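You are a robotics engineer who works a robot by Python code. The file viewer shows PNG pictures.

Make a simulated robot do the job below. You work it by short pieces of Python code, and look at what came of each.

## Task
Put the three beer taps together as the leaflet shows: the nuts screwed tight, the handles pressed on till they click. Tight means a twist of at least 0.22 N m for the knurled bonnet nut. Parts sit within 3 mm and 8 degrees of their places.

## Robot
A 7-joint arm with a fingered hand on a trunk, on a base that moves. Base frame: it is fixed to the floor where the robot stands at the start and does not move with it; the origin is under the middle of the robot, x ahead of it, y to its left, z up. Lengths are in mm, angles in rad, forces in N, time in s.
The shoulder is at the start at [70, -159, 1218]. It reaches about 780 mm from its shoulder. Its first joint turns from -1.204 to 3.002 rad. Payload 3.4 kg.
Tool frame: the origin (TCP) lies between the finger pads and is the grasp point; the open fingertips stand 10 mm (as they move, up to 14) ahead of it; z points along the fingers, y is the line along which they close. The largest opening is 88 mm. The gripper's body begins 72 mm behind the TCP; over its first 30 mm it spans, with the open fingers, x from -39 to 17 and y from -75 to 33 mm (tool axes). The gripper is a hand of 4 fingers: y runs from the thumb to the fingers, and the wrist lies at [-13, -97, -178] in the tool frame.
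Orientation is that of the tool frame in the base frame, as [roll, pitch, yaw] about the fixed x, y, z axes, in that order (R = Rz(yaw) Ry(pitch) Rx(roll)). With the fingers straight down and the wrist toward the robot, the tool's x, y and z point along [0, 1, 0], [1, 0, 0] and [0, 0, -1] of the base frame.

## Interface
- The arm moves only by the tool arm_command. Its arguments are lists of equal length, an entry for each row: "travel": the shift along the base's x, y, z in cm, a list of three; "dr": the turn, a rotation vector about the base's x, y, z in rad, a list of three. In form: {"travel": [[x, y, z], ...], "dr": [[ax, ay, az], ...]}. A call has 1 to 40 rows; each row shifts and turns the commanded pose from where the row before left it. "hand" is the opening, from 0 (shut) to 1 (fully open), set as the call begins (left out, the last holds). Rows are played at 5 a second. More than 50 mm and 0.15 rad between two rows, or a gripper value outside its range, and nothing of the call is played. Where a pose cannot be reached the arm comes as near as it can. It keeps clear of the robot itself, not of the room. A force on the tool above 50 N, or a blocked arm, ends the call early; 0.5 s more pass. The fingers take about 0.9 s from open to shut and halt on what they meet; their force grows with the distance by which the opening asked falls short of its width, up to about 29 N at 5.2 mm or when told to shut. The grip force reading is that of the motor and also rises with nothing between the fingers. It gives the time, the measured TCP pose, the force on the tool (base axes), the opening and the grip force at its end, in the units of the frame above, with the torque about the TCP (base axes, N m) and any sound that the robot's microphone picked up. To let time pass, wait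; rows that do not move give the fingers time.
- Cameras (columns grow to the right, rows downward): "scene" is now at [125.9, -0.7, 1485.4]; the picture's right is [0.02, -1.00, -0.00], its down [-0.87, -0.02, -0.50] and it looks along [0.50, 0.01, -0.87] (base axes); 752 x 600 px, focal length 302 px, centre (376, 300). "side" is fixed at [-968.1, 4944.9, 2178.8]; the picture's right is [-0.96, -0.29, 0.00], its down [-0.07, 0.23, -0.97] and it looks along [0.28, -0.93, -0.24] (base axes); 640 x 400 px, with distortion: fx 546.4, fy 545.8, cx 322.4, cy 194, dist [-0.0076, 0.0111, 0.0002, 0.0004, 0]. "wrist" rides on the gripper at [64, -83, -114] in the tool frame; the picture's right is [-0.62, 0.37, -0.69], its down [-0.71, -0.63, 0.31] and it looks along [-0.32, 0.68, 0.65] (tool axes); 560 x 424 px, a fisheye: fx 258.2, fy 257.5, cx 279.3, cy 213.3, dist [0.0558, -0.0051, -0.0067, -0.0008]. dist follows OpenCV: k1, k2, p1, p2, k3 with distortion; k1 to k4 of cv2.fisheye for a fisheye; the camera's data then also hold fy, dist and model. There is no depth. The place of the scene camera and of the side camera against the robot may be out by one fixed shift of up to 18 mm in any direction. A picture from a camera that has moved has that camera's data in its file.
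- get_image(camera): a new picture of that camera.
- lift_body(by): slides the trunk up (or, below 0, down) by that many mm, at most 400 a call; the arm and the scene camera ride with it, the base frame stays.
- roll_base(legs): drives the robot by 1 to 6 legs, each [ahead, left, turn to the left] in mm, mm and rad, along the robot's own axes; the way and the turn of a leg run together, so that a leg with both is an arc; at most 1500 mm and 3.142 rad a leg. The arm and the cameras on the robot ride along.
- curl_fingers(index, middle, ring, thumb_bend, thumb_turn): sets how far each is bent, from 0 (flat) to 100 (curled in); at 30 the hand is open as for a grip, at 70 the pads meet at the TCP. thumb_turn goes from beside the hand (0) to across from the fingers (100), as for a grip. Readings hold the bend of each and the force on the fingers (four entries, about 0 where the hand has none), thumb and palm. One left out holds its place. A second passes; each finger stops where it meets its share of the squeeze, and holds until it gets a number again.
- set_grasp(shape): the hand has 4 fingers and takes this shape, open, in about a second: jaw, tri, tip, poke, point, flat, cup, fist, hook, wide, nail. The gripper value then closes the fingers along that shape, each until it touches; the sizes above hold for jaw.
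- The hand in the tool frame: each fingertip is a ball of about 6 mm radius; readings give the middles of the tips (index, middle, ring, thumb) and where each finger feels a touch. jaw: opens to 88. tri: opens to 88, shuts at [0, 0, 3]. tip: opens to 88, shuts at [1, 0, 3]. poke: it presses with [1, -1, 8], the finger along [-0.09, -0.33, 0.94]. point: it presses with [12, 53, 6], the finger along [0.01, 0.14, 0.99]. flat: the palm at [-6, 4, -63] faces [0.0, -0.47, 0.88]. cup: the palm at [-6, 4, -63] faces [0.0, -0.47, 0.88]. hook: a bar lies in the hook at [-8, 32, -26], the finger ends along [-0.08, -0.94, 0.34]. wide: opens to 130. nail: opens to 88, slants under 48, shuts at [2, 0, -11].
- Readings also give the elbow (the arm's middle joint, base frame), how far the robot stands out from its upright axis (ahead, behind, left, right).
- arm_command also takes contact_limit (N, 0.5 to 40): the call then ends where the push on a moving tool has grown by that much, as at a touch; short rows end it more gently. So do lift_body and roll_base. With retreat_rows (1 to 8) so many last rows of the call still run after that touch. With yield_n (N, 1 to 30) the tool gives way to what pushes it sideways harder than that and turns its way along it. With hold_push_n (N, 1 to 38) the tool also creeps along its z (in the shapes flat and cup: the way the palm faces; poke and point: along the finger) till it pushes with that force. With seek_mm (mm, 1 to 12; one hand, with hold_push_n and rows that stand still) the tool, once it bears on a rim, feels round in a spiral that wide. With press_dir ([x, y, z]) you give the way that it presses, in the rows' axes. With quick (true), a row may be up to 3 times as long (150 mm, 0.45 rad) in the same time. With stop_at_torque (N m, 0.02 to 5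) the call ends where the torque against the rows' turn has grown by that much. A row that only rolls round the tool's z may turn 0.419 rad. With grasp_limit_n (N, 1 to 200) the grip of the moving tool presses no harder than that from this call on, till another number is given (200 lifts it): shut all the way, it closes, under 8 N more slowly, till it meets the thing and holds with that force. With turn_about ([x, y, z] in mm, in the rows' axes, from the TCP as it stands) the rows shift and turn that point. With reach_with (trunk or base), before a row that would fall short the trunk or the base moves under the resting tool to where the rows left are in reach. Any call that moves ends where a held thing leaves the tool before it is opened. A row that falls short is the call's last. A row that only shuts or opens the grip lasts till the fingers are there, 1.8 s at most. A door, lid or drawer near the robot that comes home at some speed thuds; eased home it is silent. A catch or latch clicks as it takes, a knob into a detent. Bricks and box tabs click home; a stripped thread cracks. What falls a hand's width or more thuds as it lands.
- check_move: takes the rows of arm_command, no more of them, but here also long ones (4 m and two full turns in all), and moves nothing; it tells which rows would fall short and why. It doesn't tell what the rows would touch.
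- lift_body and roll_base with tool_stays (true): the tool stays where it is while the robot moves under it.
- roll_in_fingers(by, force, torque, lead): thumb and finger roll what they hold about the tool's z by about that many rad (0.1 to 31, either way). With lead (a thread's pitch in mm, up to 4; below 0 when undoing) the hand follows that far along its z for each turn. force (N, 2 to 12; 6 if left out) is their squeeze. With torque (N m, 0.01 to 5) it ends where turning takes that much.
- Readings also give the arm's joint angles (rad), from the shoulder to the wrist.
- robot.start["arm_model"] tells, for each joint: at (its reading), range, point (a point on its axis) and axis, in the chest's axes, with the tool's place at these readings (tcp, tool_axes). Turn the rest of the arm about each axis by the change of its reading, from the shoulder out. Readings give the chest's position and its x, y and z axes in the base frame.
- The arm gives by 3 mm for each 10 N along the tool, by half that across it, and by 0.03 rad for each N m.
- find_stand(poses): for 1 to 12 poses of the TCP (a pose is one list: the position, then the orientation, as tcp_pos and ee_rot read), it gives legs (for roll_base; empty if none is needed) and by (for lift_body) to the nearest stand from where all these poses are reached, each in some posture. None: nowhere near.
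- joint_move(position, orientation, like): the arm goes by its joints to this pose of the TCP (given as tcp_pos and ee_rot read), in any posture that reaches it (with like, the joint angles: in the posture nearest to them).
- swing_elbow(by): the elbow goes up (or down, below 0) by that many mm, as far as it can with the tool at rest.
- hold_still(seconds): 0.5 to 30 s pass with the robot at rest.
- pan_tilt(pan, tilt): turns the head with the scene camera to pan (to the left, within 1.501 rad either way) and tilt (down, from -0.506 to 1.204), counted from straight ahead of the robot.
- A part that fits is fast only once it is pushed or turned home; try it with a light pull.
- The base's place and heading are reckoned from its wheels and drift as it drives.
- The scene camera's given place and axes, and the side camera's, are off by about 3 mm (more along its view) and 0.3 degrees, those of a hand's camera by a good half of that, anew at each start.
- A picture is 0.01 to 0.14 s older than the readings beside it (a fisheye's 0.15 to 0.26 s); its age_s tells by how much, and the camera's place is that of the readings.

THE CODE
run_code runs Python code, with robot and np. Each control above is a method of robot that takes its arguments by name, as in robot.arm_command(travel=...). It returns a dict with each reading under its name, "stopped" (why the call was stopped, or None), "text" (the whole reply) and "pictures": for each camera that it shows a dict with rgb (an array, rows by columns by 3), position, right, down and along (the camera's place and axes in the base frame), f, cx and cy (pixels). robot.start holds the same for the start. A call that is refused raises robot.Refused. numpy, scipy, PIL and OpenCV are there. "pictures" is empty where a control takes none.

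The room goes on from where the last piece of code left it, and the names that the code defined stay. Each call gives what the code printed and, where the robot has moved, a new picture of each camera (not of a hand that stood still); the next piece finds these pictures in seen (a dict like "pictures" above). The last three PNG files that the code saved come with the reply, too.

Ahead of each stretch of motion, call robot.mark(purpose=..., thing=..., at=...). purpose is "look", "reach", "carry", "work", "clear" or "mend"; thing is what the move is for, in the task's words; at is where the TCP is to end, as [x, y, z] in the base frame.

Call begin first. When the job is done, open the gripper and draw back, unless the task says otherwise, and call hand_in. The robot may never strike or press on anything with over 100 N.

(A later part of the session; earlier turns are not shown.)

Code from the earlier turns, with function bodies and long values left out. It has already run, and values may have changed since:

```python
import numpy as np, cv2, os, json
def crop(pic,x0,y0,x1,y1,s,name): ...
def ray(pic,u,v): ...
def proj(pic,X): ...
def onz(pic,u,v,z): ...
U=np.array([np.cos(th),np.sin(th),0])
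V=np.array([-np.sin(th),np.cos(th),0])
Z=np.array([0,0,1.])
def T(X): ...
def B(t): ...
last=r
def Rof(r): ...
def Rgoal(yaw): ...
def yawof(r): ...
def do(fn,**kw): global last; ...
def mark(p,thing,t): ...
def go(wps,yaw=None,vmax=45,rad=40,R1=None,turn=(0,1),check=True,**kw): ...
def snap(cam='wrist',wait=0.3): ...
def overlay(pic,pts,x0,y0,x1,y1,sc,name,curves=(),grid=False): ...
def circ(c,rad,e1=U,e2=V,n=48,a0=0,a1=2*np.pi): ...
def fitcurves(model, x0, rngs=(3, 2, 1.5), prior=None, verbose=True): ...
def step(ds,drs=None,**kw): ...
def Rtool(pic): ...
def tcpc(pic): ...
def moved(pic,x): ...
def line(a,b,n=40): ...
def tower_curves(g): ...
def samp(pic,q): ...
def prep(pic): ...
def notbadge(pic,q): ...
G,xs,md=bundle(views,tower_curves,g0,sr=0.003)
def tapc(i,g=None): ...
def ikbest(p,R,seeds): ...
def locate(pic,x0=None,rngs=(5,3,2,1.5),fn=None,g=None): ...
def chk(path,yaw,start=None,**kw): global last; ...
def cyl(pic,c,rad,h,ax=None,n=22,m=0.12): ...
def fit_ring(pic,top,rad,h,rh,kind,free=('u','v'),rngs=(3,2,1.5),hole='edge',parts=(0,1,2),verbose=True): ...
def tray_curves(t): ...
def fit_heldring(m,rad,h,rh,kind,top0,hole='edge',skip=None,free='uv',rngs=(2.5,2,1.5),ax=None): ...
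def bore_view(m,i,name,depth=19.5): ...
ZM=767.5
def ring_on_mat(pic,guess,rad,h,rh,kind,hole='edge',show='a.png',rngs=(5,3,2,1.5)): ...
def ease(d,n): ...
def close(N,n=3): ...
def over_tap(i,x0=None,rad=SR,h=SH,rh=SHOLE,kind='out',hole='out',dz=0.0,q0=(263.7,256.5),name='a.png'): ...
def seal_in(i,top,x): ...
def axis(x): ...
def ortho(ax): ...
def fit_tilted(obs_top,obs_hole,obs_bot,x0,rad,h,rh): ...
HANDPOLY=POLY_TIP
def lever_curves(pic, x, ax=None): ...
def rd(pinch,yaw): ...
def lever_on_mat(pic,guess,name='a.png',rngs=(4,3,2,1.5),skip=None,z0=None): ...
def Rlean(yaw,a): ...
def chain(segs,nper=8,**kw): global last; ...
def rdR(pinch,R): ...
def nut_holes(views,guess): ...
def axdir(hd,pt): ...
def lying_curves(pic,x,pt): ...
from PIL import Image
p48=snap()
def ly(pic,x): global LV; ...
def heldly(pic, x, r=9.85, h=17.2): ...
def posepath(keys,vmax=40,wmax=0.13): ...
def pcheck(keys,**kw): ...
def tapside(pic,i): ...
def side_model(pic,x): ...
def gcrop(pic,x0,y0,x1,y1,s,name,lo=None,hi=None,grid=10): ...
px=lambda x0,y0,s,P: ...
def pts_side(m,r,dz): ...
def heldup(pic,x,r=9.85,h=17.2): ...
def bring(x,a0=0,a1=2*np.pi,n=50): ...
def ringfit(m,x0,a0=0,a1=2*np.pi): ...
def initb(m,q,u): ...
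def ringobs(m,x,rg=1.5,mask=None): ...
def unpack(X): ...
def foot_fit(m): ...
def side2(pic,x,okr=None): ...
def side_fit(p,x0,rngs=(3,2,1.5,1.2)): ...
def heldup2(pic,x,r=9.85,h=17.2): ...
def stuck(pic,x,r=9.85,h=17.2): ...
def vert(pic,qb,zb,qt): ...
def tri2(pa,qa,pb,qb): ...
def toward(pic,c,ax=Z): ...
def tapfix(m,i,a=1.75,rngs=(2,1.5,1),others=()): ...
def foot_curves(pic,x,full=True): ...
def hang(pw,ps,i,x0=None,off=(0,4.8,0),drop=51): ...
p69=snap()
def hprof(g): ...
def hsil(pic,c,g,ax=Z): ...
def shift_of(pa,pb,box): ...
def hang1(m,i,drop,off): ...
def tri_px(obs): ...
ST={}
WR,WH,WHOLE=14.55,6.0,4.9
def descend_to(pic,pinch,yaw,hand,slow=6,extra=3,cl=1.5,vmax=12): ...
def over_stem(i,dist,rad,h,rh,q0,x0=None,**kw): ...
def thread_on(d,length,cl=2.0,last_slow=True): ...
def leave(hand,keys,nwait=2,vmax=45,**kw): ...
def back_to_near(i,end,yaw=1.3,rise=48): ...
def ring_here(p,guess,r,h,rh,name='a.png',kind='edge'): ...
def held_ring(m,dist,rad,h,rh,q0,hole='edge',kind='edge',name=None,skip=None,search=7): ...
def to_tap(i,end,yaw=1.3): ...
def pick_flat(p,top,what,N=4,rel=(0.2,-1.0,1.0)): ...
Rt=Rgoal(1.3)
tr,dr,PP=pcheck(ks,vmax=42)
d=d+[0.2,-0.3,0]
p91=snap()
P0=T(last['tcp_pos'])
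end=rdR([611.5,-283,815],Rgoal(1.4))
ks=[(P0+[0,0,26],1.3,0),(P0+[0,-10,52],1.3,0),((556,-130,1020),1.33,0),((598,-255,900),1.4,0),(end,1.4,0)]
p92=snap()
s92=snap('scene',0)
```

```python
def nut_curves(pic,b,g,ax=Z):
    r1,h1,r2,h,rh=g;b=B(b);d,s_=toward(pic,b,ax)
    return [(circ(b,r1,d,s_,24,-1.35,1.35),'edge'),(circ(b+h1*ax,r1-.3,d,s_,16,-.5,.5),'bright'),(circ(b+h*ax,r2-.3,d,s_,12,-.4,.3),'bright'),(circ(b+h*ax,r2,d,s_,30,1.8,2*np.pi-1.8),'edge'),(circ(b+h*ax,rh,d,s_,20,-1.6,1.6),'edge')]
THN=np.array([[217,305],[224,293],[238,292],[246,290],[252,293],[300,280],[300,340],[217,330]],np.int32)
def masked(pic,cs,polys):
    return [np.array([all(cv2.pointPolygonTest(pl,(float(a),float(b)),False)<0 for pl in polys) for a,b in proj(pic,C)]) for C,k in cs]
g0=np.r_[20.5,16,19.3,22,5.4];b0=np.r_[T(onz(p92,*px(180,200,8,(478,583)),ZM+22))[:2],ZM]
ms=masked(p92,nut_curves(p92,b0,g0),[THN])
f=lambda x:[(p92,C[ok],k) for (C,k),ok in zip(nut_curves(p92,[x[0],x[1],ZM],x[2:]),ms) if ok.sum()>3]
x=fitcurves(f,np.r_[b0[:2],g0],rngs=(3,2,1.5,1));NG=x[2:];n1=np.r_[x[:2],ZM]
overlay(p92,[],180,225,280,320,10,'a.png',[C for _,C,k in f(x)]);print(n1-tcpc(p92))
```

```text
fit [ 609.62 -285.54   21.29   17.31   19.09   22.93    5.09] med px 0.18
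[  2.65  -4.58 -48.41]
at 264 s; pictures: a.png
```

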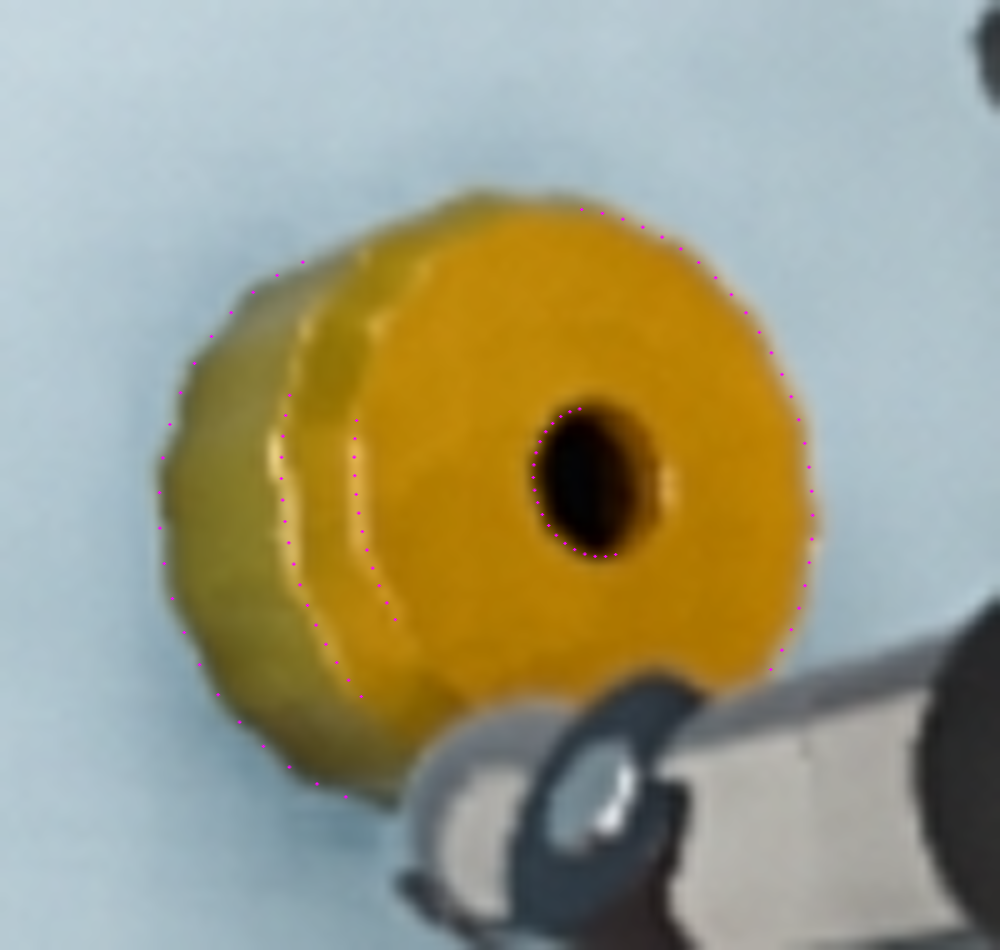

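```python
def pick_nut(p,b,what):
    P0=T(last['tcp_pos']);tgt=b+[0,0,10.5]-T(Rtool(p)@np.array([0.2,-0.6,0]));d=tgt-tcpc(p);mark('reach',what,P0+d)
    go([P0+[d[0],d[1],d[2]*.35],P0+d],vmax=12,rad=8)
    close(8)
pick_nut(p92,n1,'bonnet nut 1')
p93=snap();prep(p93);print(tcpc(p93))
THG=np.array([[222,290],[230,277],[243,274],[252,276],[300,268],[300,340],[222,320]],np.int32);FING=np.array([[258,215],[260,236],[272,244],[285,246],[310,240],[310,200]],np.int32)
def nut_fit(m,b0,name='a.png',zfix=True):
    prep(m);ax=-Rtool(m)[:,2];ms=masked(m,nut_curves(m,b0,NG,ax),[THG,FING])
    f=lambda x:[(m,C[ok],k) for (C,k),ok in zip(nut_curves(m,np.r_[x[:2],b0[2] if zfix else x[2]],NG,ax),ms) if ok.sum()>3]
    x=fitcurves(f,b0[:2] if zfix else b0,rngs=(4,3,2,1.5,1));b=np.r_[x[:2],b0[2] if zfix else x[2]]
    if name:overlay(m,[],215,205,315,305,10,name,[C for _,C,k in f(x)])
    print('nut bottom',b,'tool',Rtool(m).T@B(b-tcpc(m)));return b
nut_fit(p93,np.r_[tcpc(p93)[:2],ZM]);nut_fit(p93,np.r_[tcpc(p93)[:2],ZM],name=None,zfix=False)
```

```text
t265.9 T [ 613.13 -287.84  780.2 ] yaw 1.409 tilt [0.006, -0.0] F [ 0.46 -0.56  1.1 ] M [0.0, -0.01, -0.02] open 57.9 grip 0.0 [0.1, 0.1, 0.0, 0.1, 0.0, 0.0] stop: None
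   | joints allow a turn about the tool's z of: [6.283, -2.269]
t268.1 T [ 613.1  -287.62  780.  ] yaw 1.409 tilt [0.006, -0.0] F [ 1.11 -0.13  0.  ] M [0.04, -0.01, 0.02] open 35.7 grip 5.8 [2.2, 3.1, 0.0, 0.0, 5.6, 0.1] stop: None
   | mean force: [-0.03, 0.02, -0.08]
   | touch: [[5.6, 19.1, 2.9], [-6.3, 18.2, 3.1], -, [-0.1, -22.8, 3.8]]
   | joints allow a turn about the tool's z of: [6.283, -2.269]
   tips [[8.6, 21.3, 3.5], [-7.1, 21.7, 2.2], [-21.3, -4.9, -53.2], [0.1, -26.7, 3.1]]
[ 613.24 -286.41  778.57]
fit [ 611.35 -288.92] med px 0.22
nut bottom [ 611.35 -288.92  767.5 ] tool [ 1.52 -2.8  11.06]
fit [ 610.87 -289.37  768.32] med px 0.24
nut bottom [ 610.87 -289.37  768.32] tool [ 1.91 -3.32 10.23]
at 268 s; pictures: scene, wrist, side, a.png
```

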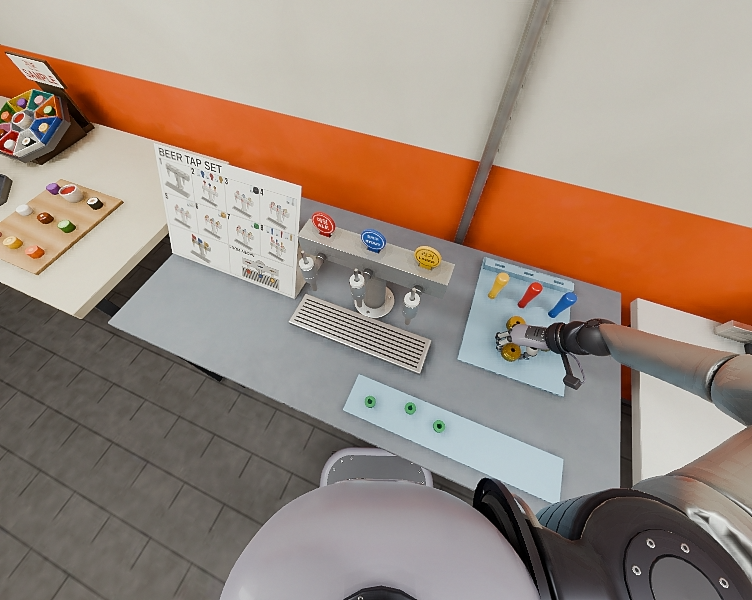

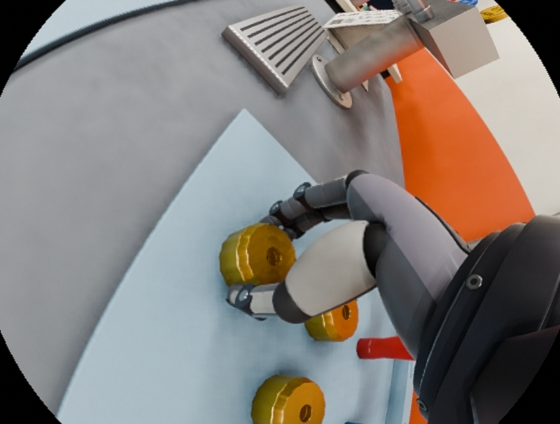

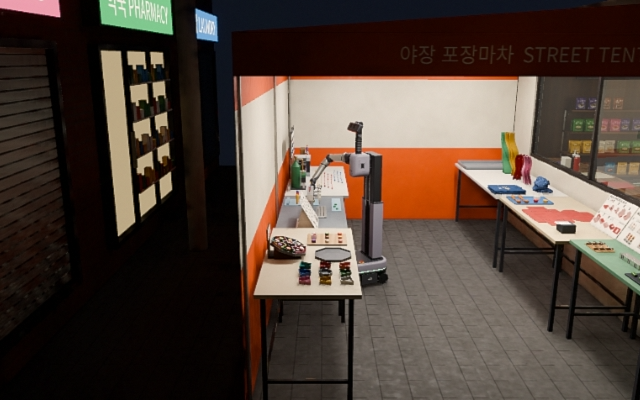

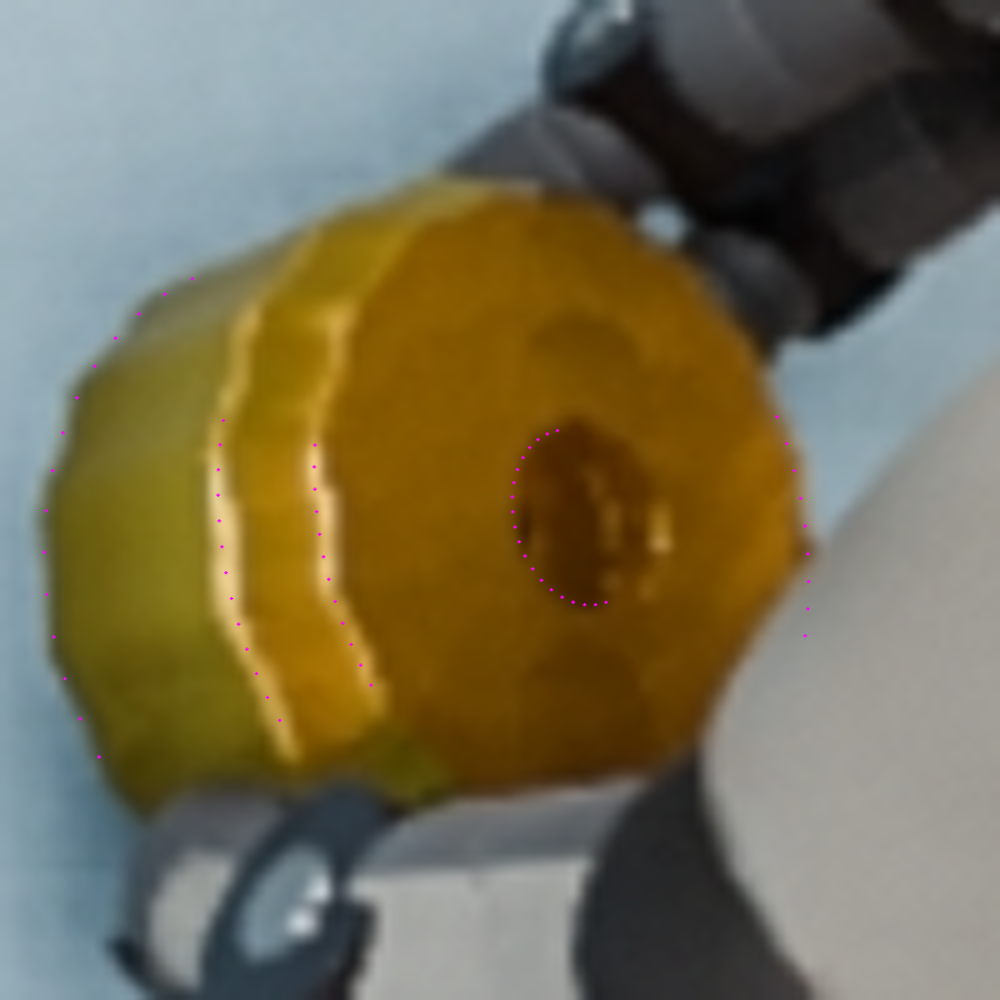

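```python
NOFF=np.array([1.5,-2.8,11.0])
def nut_keys(i,yaw,off):
    P0=T(last['tcp_pos']);y0=yawof(last);Rt=Rgoal(yaw);end=rdR(ST[i]+[0,-1.5,-4]-T(Rt@off),Rt)
    ks=[(P0+[0,0,40],y0,0),((575,-215,935),y0+.3*(yaw-y0),0),((548,-115,1030),y0+.65*(yaw-y0),0)]
    if i<3:ks+=[((535,-10,1062),y0+.85*(yaw-y0),0)]
    if i<2:ks+=[((538,105,1062),y0+.95*(yaw-y0),0)]
    return ks+[(end+[0,-14,27],yaw,0),(end,yaw,0)]
for yw in (2.7,3.2):
    ks=nut_keys(3,yw,NOFF);tr,dr,PP=pcheck(ks,vmax=40,wmax=0.14)
print(PP.round(0).tolist())
def check_stroke(ks,ang):
    tr,dr,PP=posepath(ks,vmax=40,wmax=0.14);tr=np.array(tr);dr=np.array(dr)
    n=int(np.ceil(abs(ang)/0.4));tr=np.r_[tr,np.zeros((n+1,3))];tr[-n-1]=[0,0,-3.5];dr=np.r_[dr,[[0,0,0]],[[0,0,-ang/n]]*n]
    print(len(tr),robot.check_move(travel=tr.tolist(),dr=dr.tolist())['text'][:300])
check_stroke(nut_keys(3,2.7,NOFF),3.3);check_stroke(nut_keys(3,3.2,NOFF),4.0)
```

```text
15 every row is in reach
fingertips at the last pose, as now bent (base frame): [[509.0, 123.0, 1023.0], [511.0, 138.0, 1023.0], [540.0, 148.0, 1079.0], [558.0, 124.0, 1023.0]]
17 every row is in reach
fingertips at the last pose, as now bent (base frame): [[513.0, 112.0, 1022.0], [508.0, 126.0, 1022.0], [528.0, 149.0, 1078.0], [556.0, 137.0, 1023.0]]
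[[613.0, -288.0, 780.0], [613.0, -288.0, 796.0], [612.0, -287.0, 828.0], [605.0, -274.0, 865.0], [595.0, -256.0, 892.0], [585.0, -237.0, 914.0], [575.0, -216.0, 934.0], [566.0, -193.0, 955.0], [559.0, -168.0, 977.0], [553.0, -144.0, 1000.0], [549.0, -124.0, 1020.0], [547.0, -109.0, 1038.0], [546.0, -96.0, 1054.0], [545.0, -85.0, 1066.0], [544.0, -72.0, 1073.0], [544.0, -51.0, 1060.0], [544.0, -38.0, 1037.0], [544.0, -32.0, 1025.0]]
25 every row is in reach
fingertips at the last pose, as now bent (base frame): [[555.0, 129.0, 988.0], [550.0, 115.0, 988.0], [521.0, 109.0, 1044.0], [506.0, 136.0, 988.0]]
28 every row is in reach
fingertips at the last pose, as now bent (base frame): [[554.0, 124.0, 987.0], [547.0, 111.0, 987.0], [516.0, 111.0, 1043.0], [507.0, 140.0, 988.0]]
at 268 s; pictures: scene, wrist, side
```

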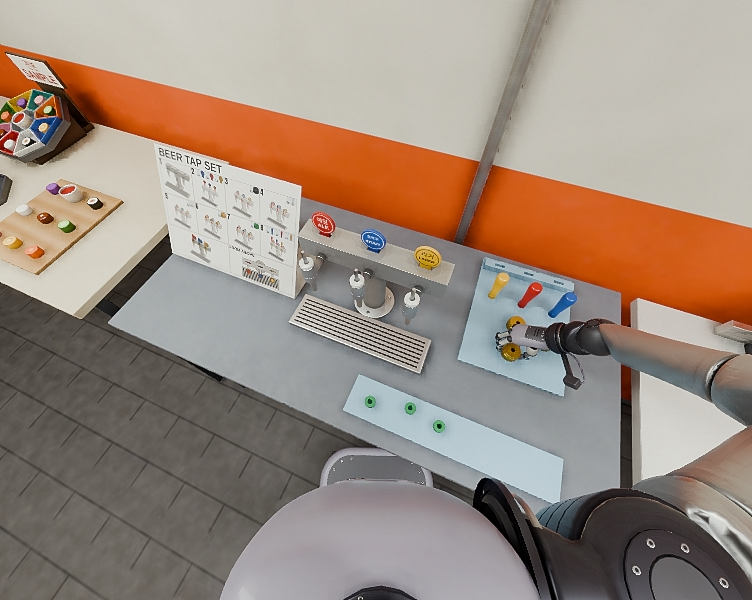

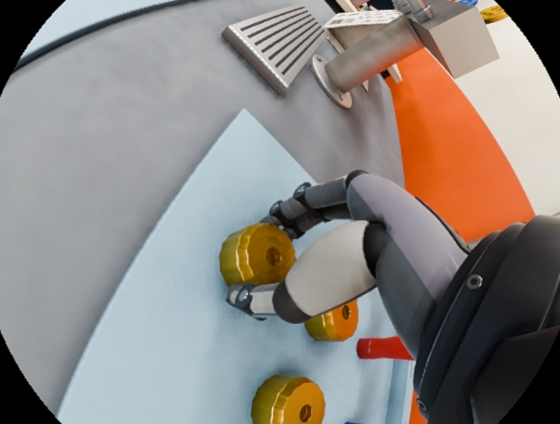

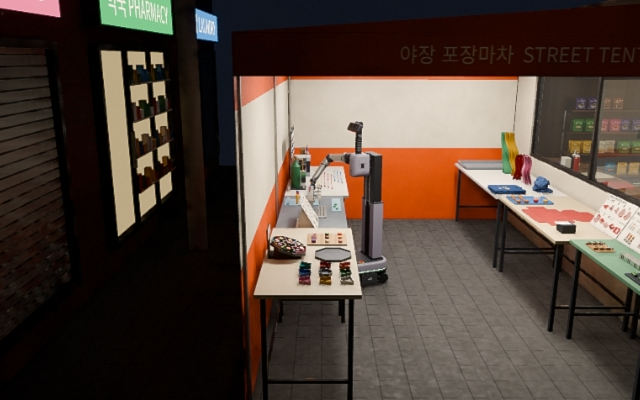

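```python
def nut_keys(i,yaw,off):
    P0=T(last['tcp_pos']);y0=yawof(last);Rt=Rgoal(yaw);end=rdR(ST[i]+[0,-1.5,-4]-T(Rt@off),Rt);f=lambda a:y0+a*(yaw-y0)
    if i==3:ks=[(P0+[-1,1,40],f(.1),0),((580,-220,935),f(.5),0),((550,-115,1030),f(.85),0)]
    elif i==2:ks=[(P0+[-1,1,45],f(.05),0),((595,-225,940),f(.35),0),((548,-110,1035),f(.62),0),((540,0,1060),f(.88),0)]
    else:ks=[(P0+[-1,1,45],f(.05),0),((595,-245,940),f(.3),0),((548,-110,1035),f(.5),0),((537,0,1060),f(.72),0),((540,110,1062),f(.92),0)]
    return ks+[(end+[0,-14,26],f(.985),0),(end,yaw,0)]
ks=nut_keys(3,2.8,NOFF);tr,dr,PP=pcheck(ks,vmax=40,wmax=0.14);print(PP.round(0).tolist())
mark('carry','bonnet nut 1',ks[-1][0])
do('arm_command',travel=tr,dr=dr);print(last['fingertips'],T(last['elbow']),last['joint angles'])
p94=snap();Image.fromarray(p94['rgb']).resize((1120,848),Image.LANCZOS).save('a.png')
```

```text
14 every row is in reach
fingertips at the last pose, as now bent (base frame): [[509.0, 121.0, 1023.0], [510.0, 136.0, 1023.0], [537.0, 149.0, 1079.0], [558.0, 127.0, 1023.0]]
[[613.0, -288.0, 780.0], [613.0, -288.0, 795.0], [612.0, -286.0, 824.0], [607.0, -278.0, 856.0], [600.0, -263.0, 883.0], [591.0, -244.0, 908.0], [581.0, -223.0, 932.0], [572.0, -201.0, 956.0], [563.0, -176.0, 980.0], [556.0, -149.0, 1005.0], [551.0, -119.0, 1027.0], [547.0, -88.0, 1047.0], [545.0, -52.0, 1054.0], [545.0, -36.0, 1036.0], [545.0, -32.0, 1025.0]]
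t271.5 T [ 545.57  -31.69 1026.5 ] yaw 2.798 tilt [-0.001, -0.007] F [-0.16  0.15 -0.9 ] M [-0.04, -0.01, 0.02] open 34.6 grip 8.0 [2.7, 4.4, 0.1, 0.1, 7.1, 0.0] stop: None
   | touch: [[4.9, 19.1, 2.8], [-7.1, 18.0, 3.5], -, [-0.8, -21.7, 1.9]]
   | joints allow a turn about the tool's z of: [1.396, -1.745]
[[6.5, 22.4, 2.5], [-7.4, 22.3, 4.5], [-21.9, -3.8, -55.5], [0.3, -26.1, 2.1]] [ 519.23 -307.34 1282.4 ] [1.874, 0.641, 1.105, 1.6, -0.667, -1.358, -1.744]
at 272 s; pictures: scene, wrist, side, a.png
```

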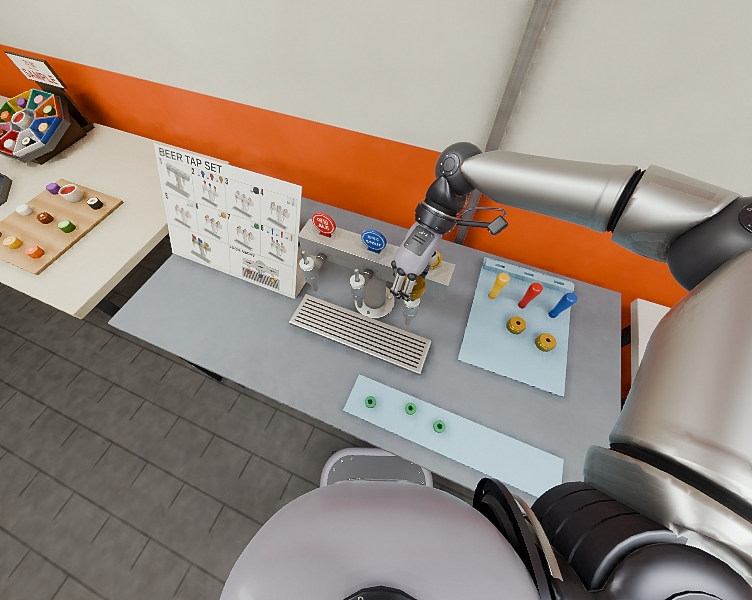

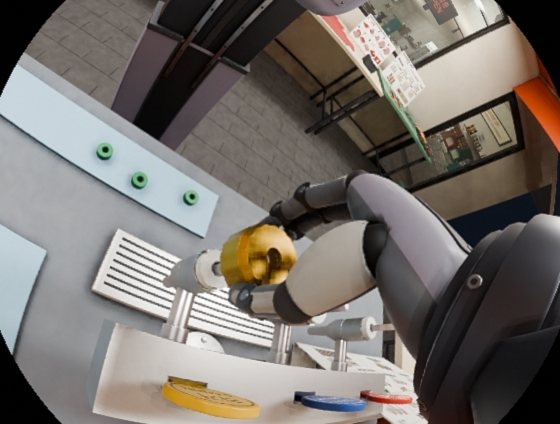

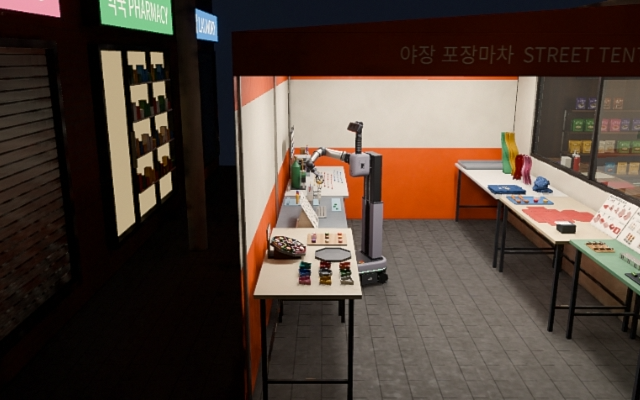

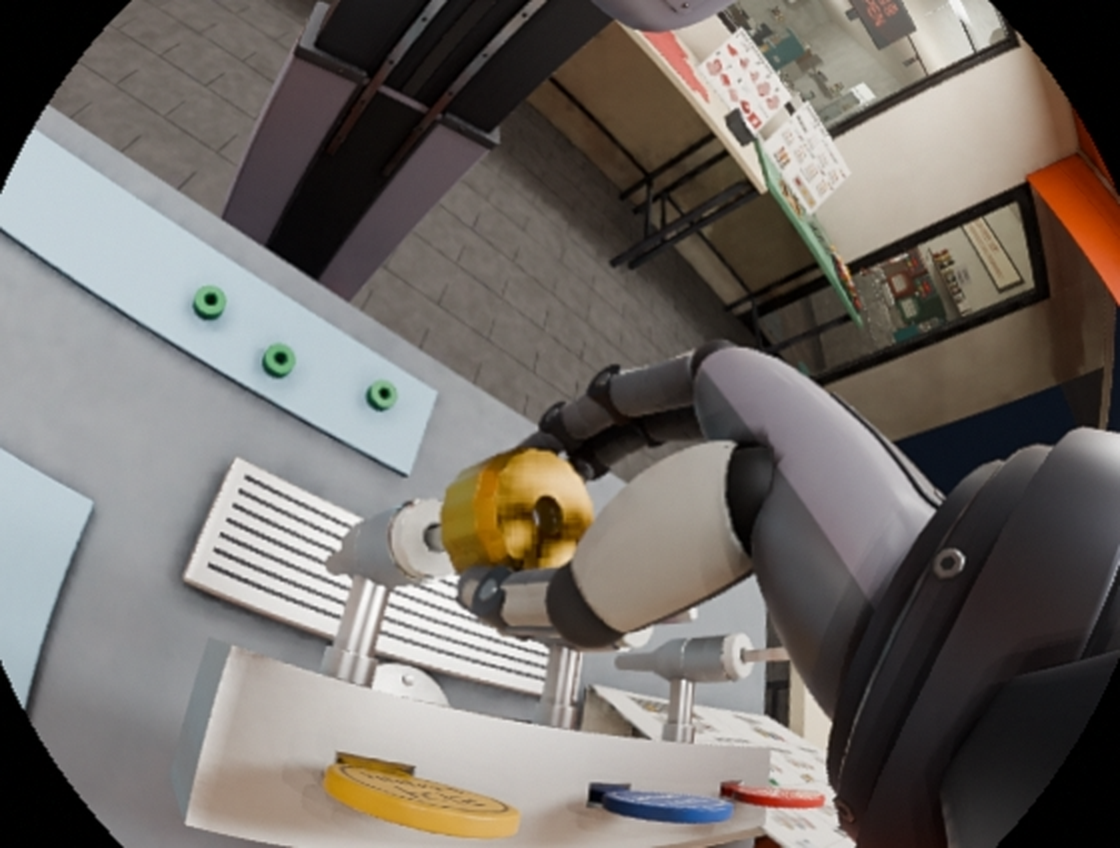

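```python
print(HANDPOLY.tolist() if hasattr(HANDPOLY,'tolist') else HANDPOLY)
def dressed(m,state):
    """outline curves of the tower with washers ('w') or nuts on; depends on the view"""
    cs=[(c,k) for c,k in tower_curves(G)[6:]]
    for i in (1,2,3):
        c=B(tapc(i));d,s_=toward(m,c);D=np.linalg.norm((m['position']-c)[:2]);r=15.5;a=np.arccos(r/D)
        for sg in(1,-1):
            e=c+r*(np.cos(a)*d+sg*np.sin(a)*s_);cs.append((line(e-(3 if state[i]=='w' else 18)*Z,e-29*Z,10),'edge'))
        cs.append((circ(c-30*Z,r,d,s_,14,-1,1),'bright'))
        if state[i]=='w': cs.append((circ(c+WH*Z,WR,d,s_,20,1.7,2*np.pi-1.7),'in'))
    return cs
POLY_NUT=np.array([[216,262],[222,240],[250,222],[266,214],[275,196],[300,178],[356,166],[420,194],[478,240],[560,205],[560,424],[408,424],[410,350],[376,290],[300,328],[245,320],[226,300],[226,286]],np.int32)
def locate2(p,state,x0=None,poly=None,rngs=(5,4,3,2,1.5),name='b.png',box=(70,200,420,424),sc=3):
    prep(p);poly=POLY_NUT if poly is None else poly;x0=np.r_[0,1.5,0,0,0,0.002] if x0 is None else x0;cs=dressed(moved(p,x0),state);m0=moved(p,x0);use=[]
    for C,k in cs:
        q=proj(m0,C);ok=np.array([cv2.pointPolygonTest(poly,(float(a),float(b)),True)<-2 and 6<a<554 and 6<b<418 and np.hypot(a-279,b-213)<275 for a,b in q])
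        if ok.sum()>3:
            ok&=notbadge(m0,q+[2,2])&notbadge(m0,q-[2,2])
            if ok.sum()>3:use.append((C[ok],k))
    x=fitcurves(lambda x:[(moved(p,x),C,k) for C,k in use],x0,rngs=rngs,prior=lambda x:np.r_[(x[:3]-[0,1,0])/3,x[3:]/0.004]*.6)
    m=moved(p,x);print('corr',x[:3],T(x[3:])*1000,'pinch',tcpc(m))
    if name:overlay(m,[],*box,sc,name,[C for C,k in use])
    return m,x
m94,xw=locate2(p94,{1:'w',2:'w',3:'w'})
b=nut_fit(m94,tcpc(m94)+T(Rtool(m94)@NOFF));print('to stem',ST[3]-b,'to tap',tapc(3)-b)
overlay(m94,[],170,225,260,305,12,'c.png',[circ(B(tapc(3)+[0,0,WH]),WR,U,V,50),circ(B(tapc(3)),15.5,U,V,50),circ(B(tapc(3)+[0,0,WH]),4.6,U,V,20)])
```

```text
[[238, 246], [258, 237], [345, 163], [400, 168], [470, 232], [560, 205], [560, 424], [410, 424], [410, 340], [375, 292], [300, 314], [275, 304], [246, 295], [236, 277]]
fit [-1.49  3.56  1.2   0.01 -0.01 -0.  ] med px 0.15
corr [-1.49  3.56  1.2 ] [ 3.19 -7.15 -1.99] pinch [ 542.56  -28.29 1025.27]
fit [544.89 -30.29] med px 0.13
nut bottom [ 544.89  -30.29 1014.3 ] tool [ 1.08 -2.76 11.  ]
to stem [ 0.35 -2.23  1.12] to tap [ -0.15  -2.88 -40.08]
at 272 s; pictures: b.png, a.png, c.png
```

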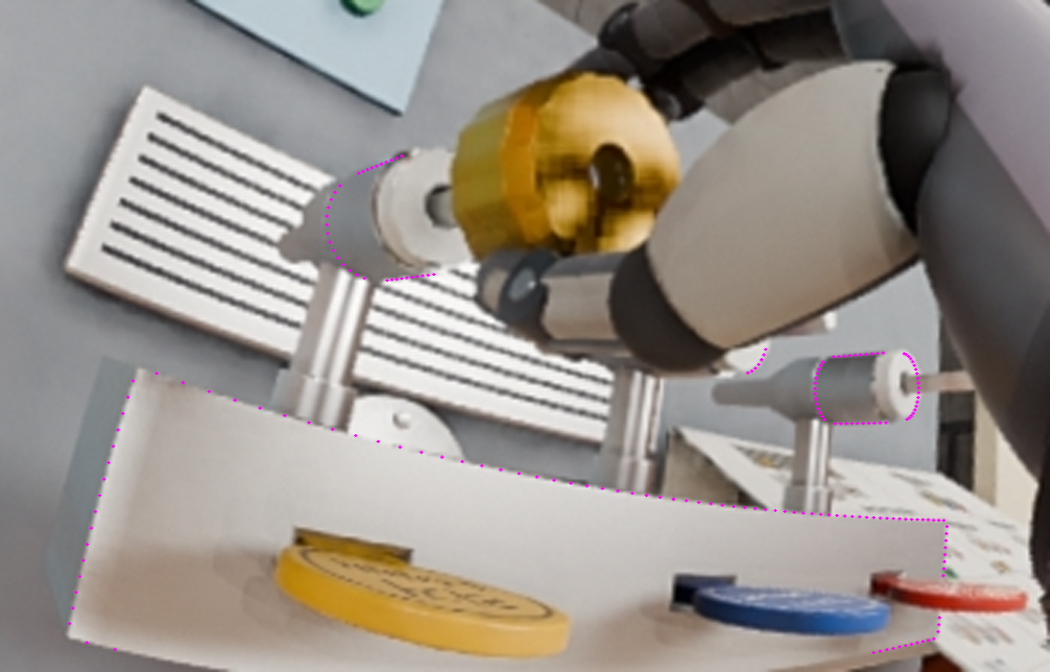

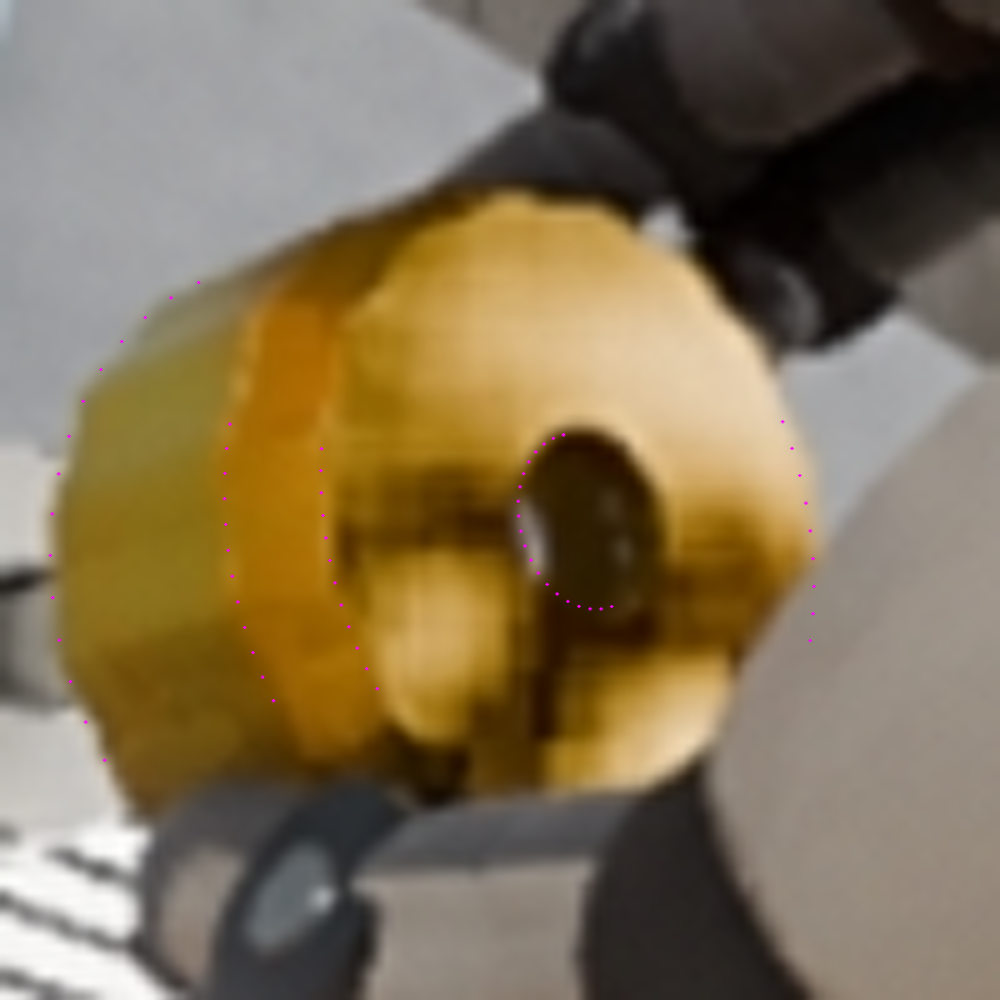

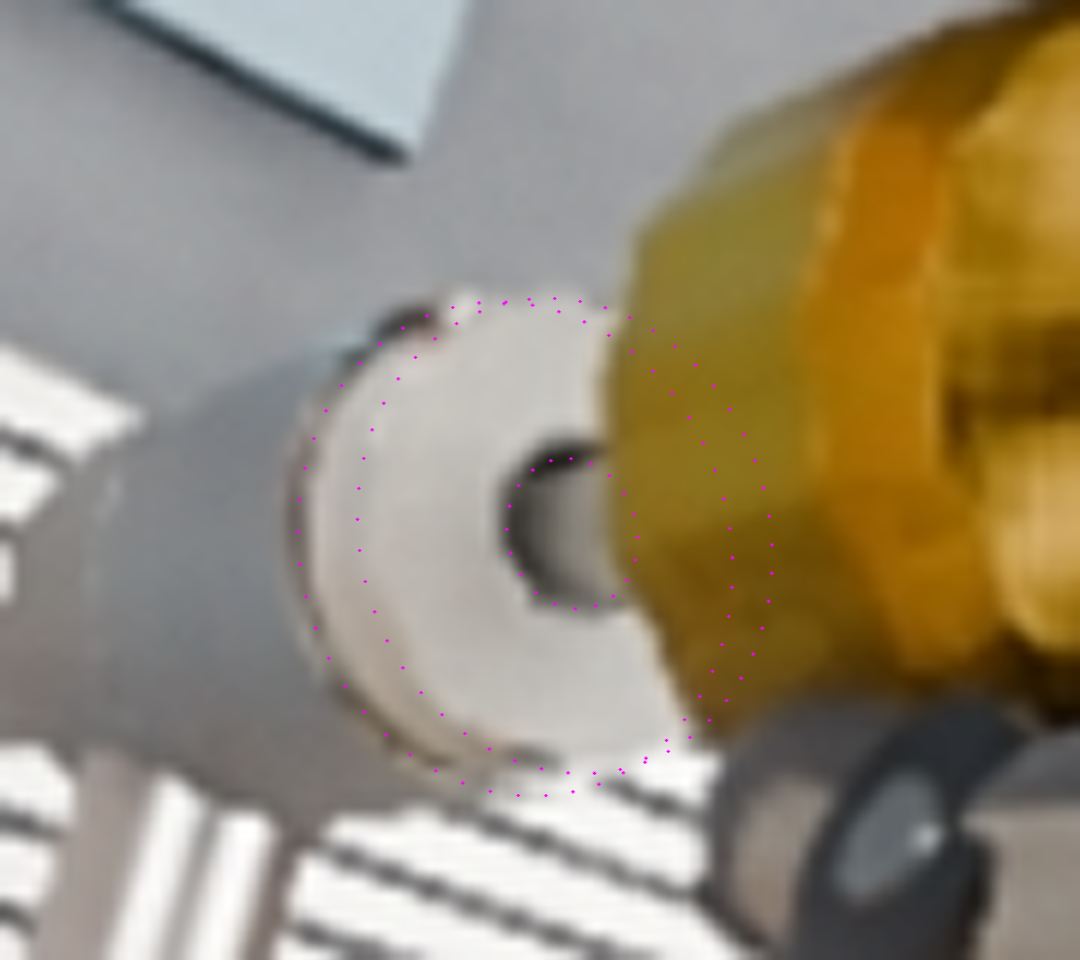

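```python
def nut_down(d,cl=3.0):
    h=-d[2]  # bottom over the rim
    r=[[d[0]*.6,d[1]*.6,-4],[d[0]*.4,d[1]*.4,-5]];z=h-9
    while z>-12:
        s=5 if (z>29 or 19>z>11) else 2.5;r.append([0,0,-s]);z-=s
    return step(r,contact_limit=cl)
P0=T(last['tcp_pos']);d=tapc(3)-b+[0.1,0.1,0];mark('carry','bonnet nut 1',P0+d+[0,0,-4])
nut_down(d);print(P0-T(last['tcp_pos']))
p95=snap();m95,xw=locate2(p95,{1:'w',2:'w',3:'n'},xw)
b=nut_fit(m95,tcpc(m95)+T(Rtool(m95)@NOFF));print('bottom rel tap',b-tapc(3))
```

```text
t275.0 T [545.01 -35.92 983.9 ] yaw 2.801 tilt [-0.0, -0.005] F [-1.9  -0.05 -0.4 ] M [0.0, 0.01, 0.01] open 34.7 grip 7.8 [3.5, 5.3, 0.0, 0.0, 6.9, 0.0] stop: stopped in row 15: the force on the tool changed by as much as was asked; the commanded pose now lies on the row's line, as far along as the tool got
   | touch: [[4.6, 19.1, 4.0], [-6.1, 18.1, 3.3], -, [-0.9, -21.8, 2.9]]
   | joints allow a turn about the tool's z of: [2.094, -1.745]
   | stopped in row 15: the force on the tool changed by as much as was asked; the commanded pose now lies on the row's line, as far along as the tool got
[ 0.56  4.22 42.6 ]
fit [ 1.14  2.86 -6.2   0.02  0.01  0.  ] med px 0.10
corr [ 1.14  2.86 -6.2 ] [20.77  4.2   0.91] pinch [542.1  -30.55 976.48]
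fit [544.35 -31.85] med px 0.14
nut bottom [544.35 -31.85 965.44] tool [ 0.62 -2.65 11.01]
bottom rel tap [-0.39  1.32 -8.78]
at 275 s; pictures: scene, wrist, side, b.png, a.png
```

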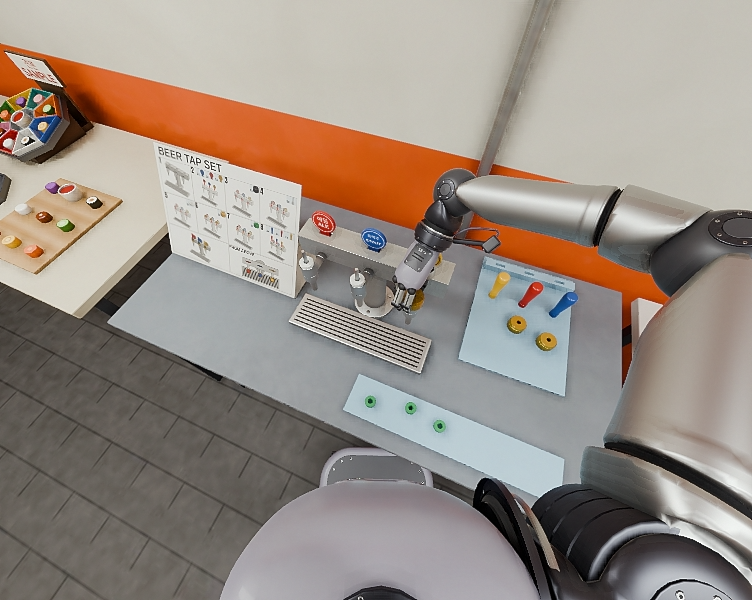

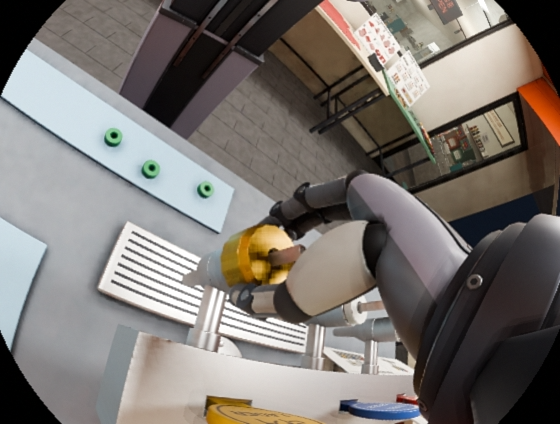

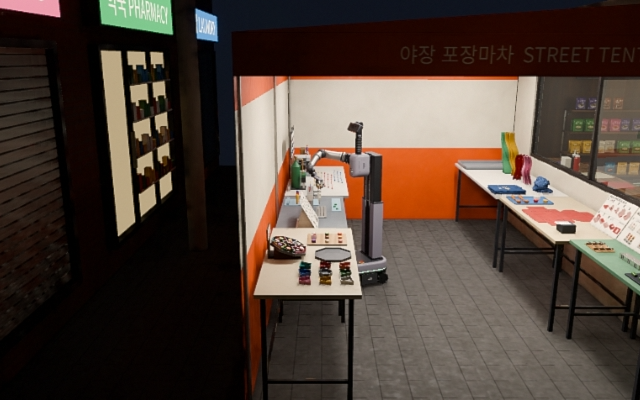

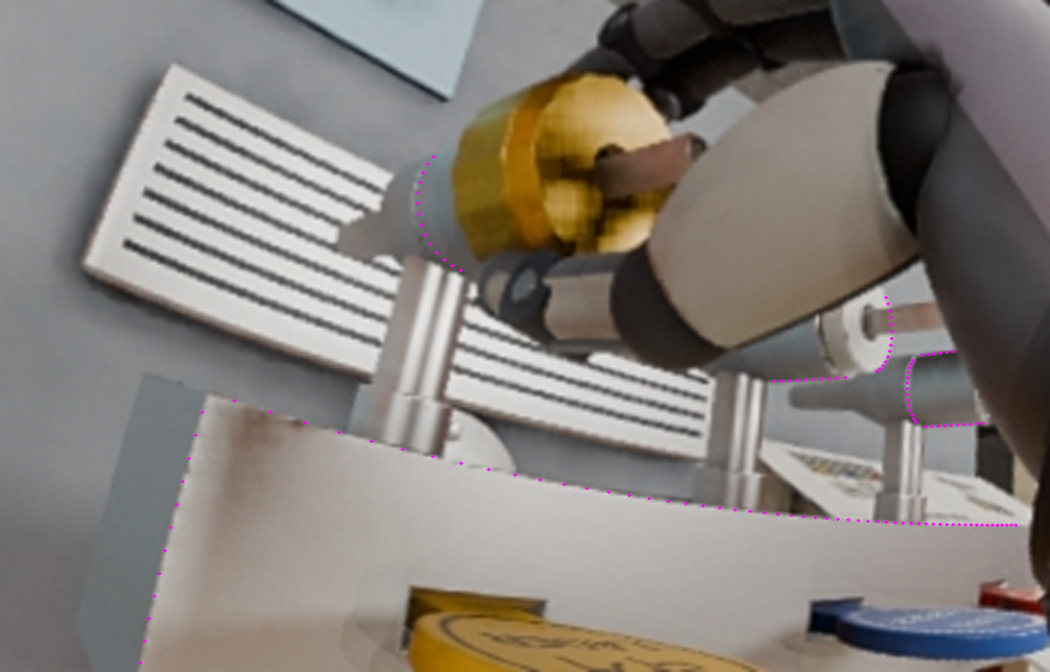

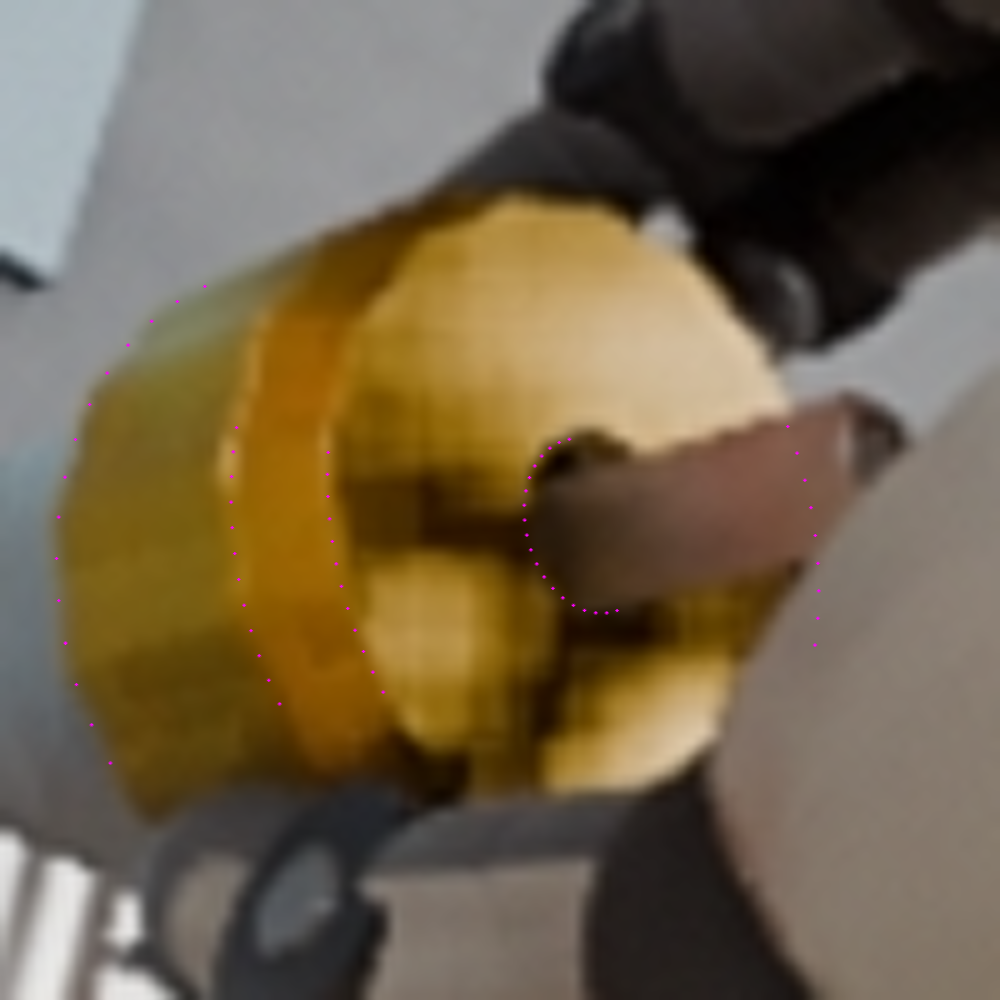

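```python
def stick_out(p,qtop,qhole=None):
    """height of the stem's top over the held nut's top"""
    b=nut_fit(p,tcpc(p)+T(Rtool(p)@NOFF),name=None);c=b+[0,0,NG[3]];o,d=ray(p,*qtop);o=T(o);d=T(d);t=((c[:2]-o[:2])@d[:2])/(d[:2]@d[:2]);return (o+t*d-c)
print('stick out',stick_out(p95,px(215,205,10,(872,440))))
def stroke(ang,rate=0.25,push=3.0,tq=0.12,off=(0,-1.4,0),**kw):
    n=int(np.ceil(ang/rate+0.8));i=np.arange(n);w=np.minimum(np.minimum((i+1)/2,(n-i)/1.5),1);w=w/w.sum()*ang
    tr=[[0,0,0]]*n;dr=[[0,0,-float(a)] for a in w];ta=(Rof(last)@np.array(off,float)).tolist()
    t=robot.check_move(travel=tr,dr=dr)['text']
    if not t.startswith('every row'):print(t);raise RuntimeError('check')
    y0=yawof(last);z0=last['tcp_pos'][2]
    if push:kw['hold_push_n']=push
    r=do('arm_command',travel=tr,dr=dr,turn_about=ta,stop_at_torque=tq,**kw);print('turned',(y0-yawof(last)+.5)%(2*np.pi)-.5,'sank',z0-last['tcp_pos'][2],T(last['elbow']));return r
mark('work','bonnet nut 1',T(last['tcp_pos'])+[0,0,-1])
stroke(3.2)
p96=snap();crop(p96,190,190,330,330,8,'a.png')
```

```text
fit [543.83 -37.32] med px 0.14
nut bottom [543.83 -37.32 969.6 ] tool [ 0.62 -2.66 10.99]
stick out [-0.12 -0.08 21.58]
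t278.2 T [549.18 -35.62 981.6 ] yaw 0.295 tilt [-0.005, 0.006] F [1.02 2.3  1.7 ] M [0.05, -0.02, 0.02] open 34.3 grip 7.7 [3.7, 5.1, 0.0, 0.0, 6.8, 0.1] stop: None
   | touch: [[4.8, 18.9, 3.4], [-6.7, 18.7, 3.4], -, [0.0, -21.7, 2.4]]
   | out of reach, approached as far as the arm can: row 11 (row 11: the arm would meet the robot's body; short by 0.0 mm and 0.052 rad)
   | joints allow a turn about the tool's z of: [0.0, -4.189]
turned 2.5061732224227873 sank 2.2999999999999545 [ 358.01 -108.2  1431.9 ]
at 278 s; pictures: scene, wrist, side, a.png
```

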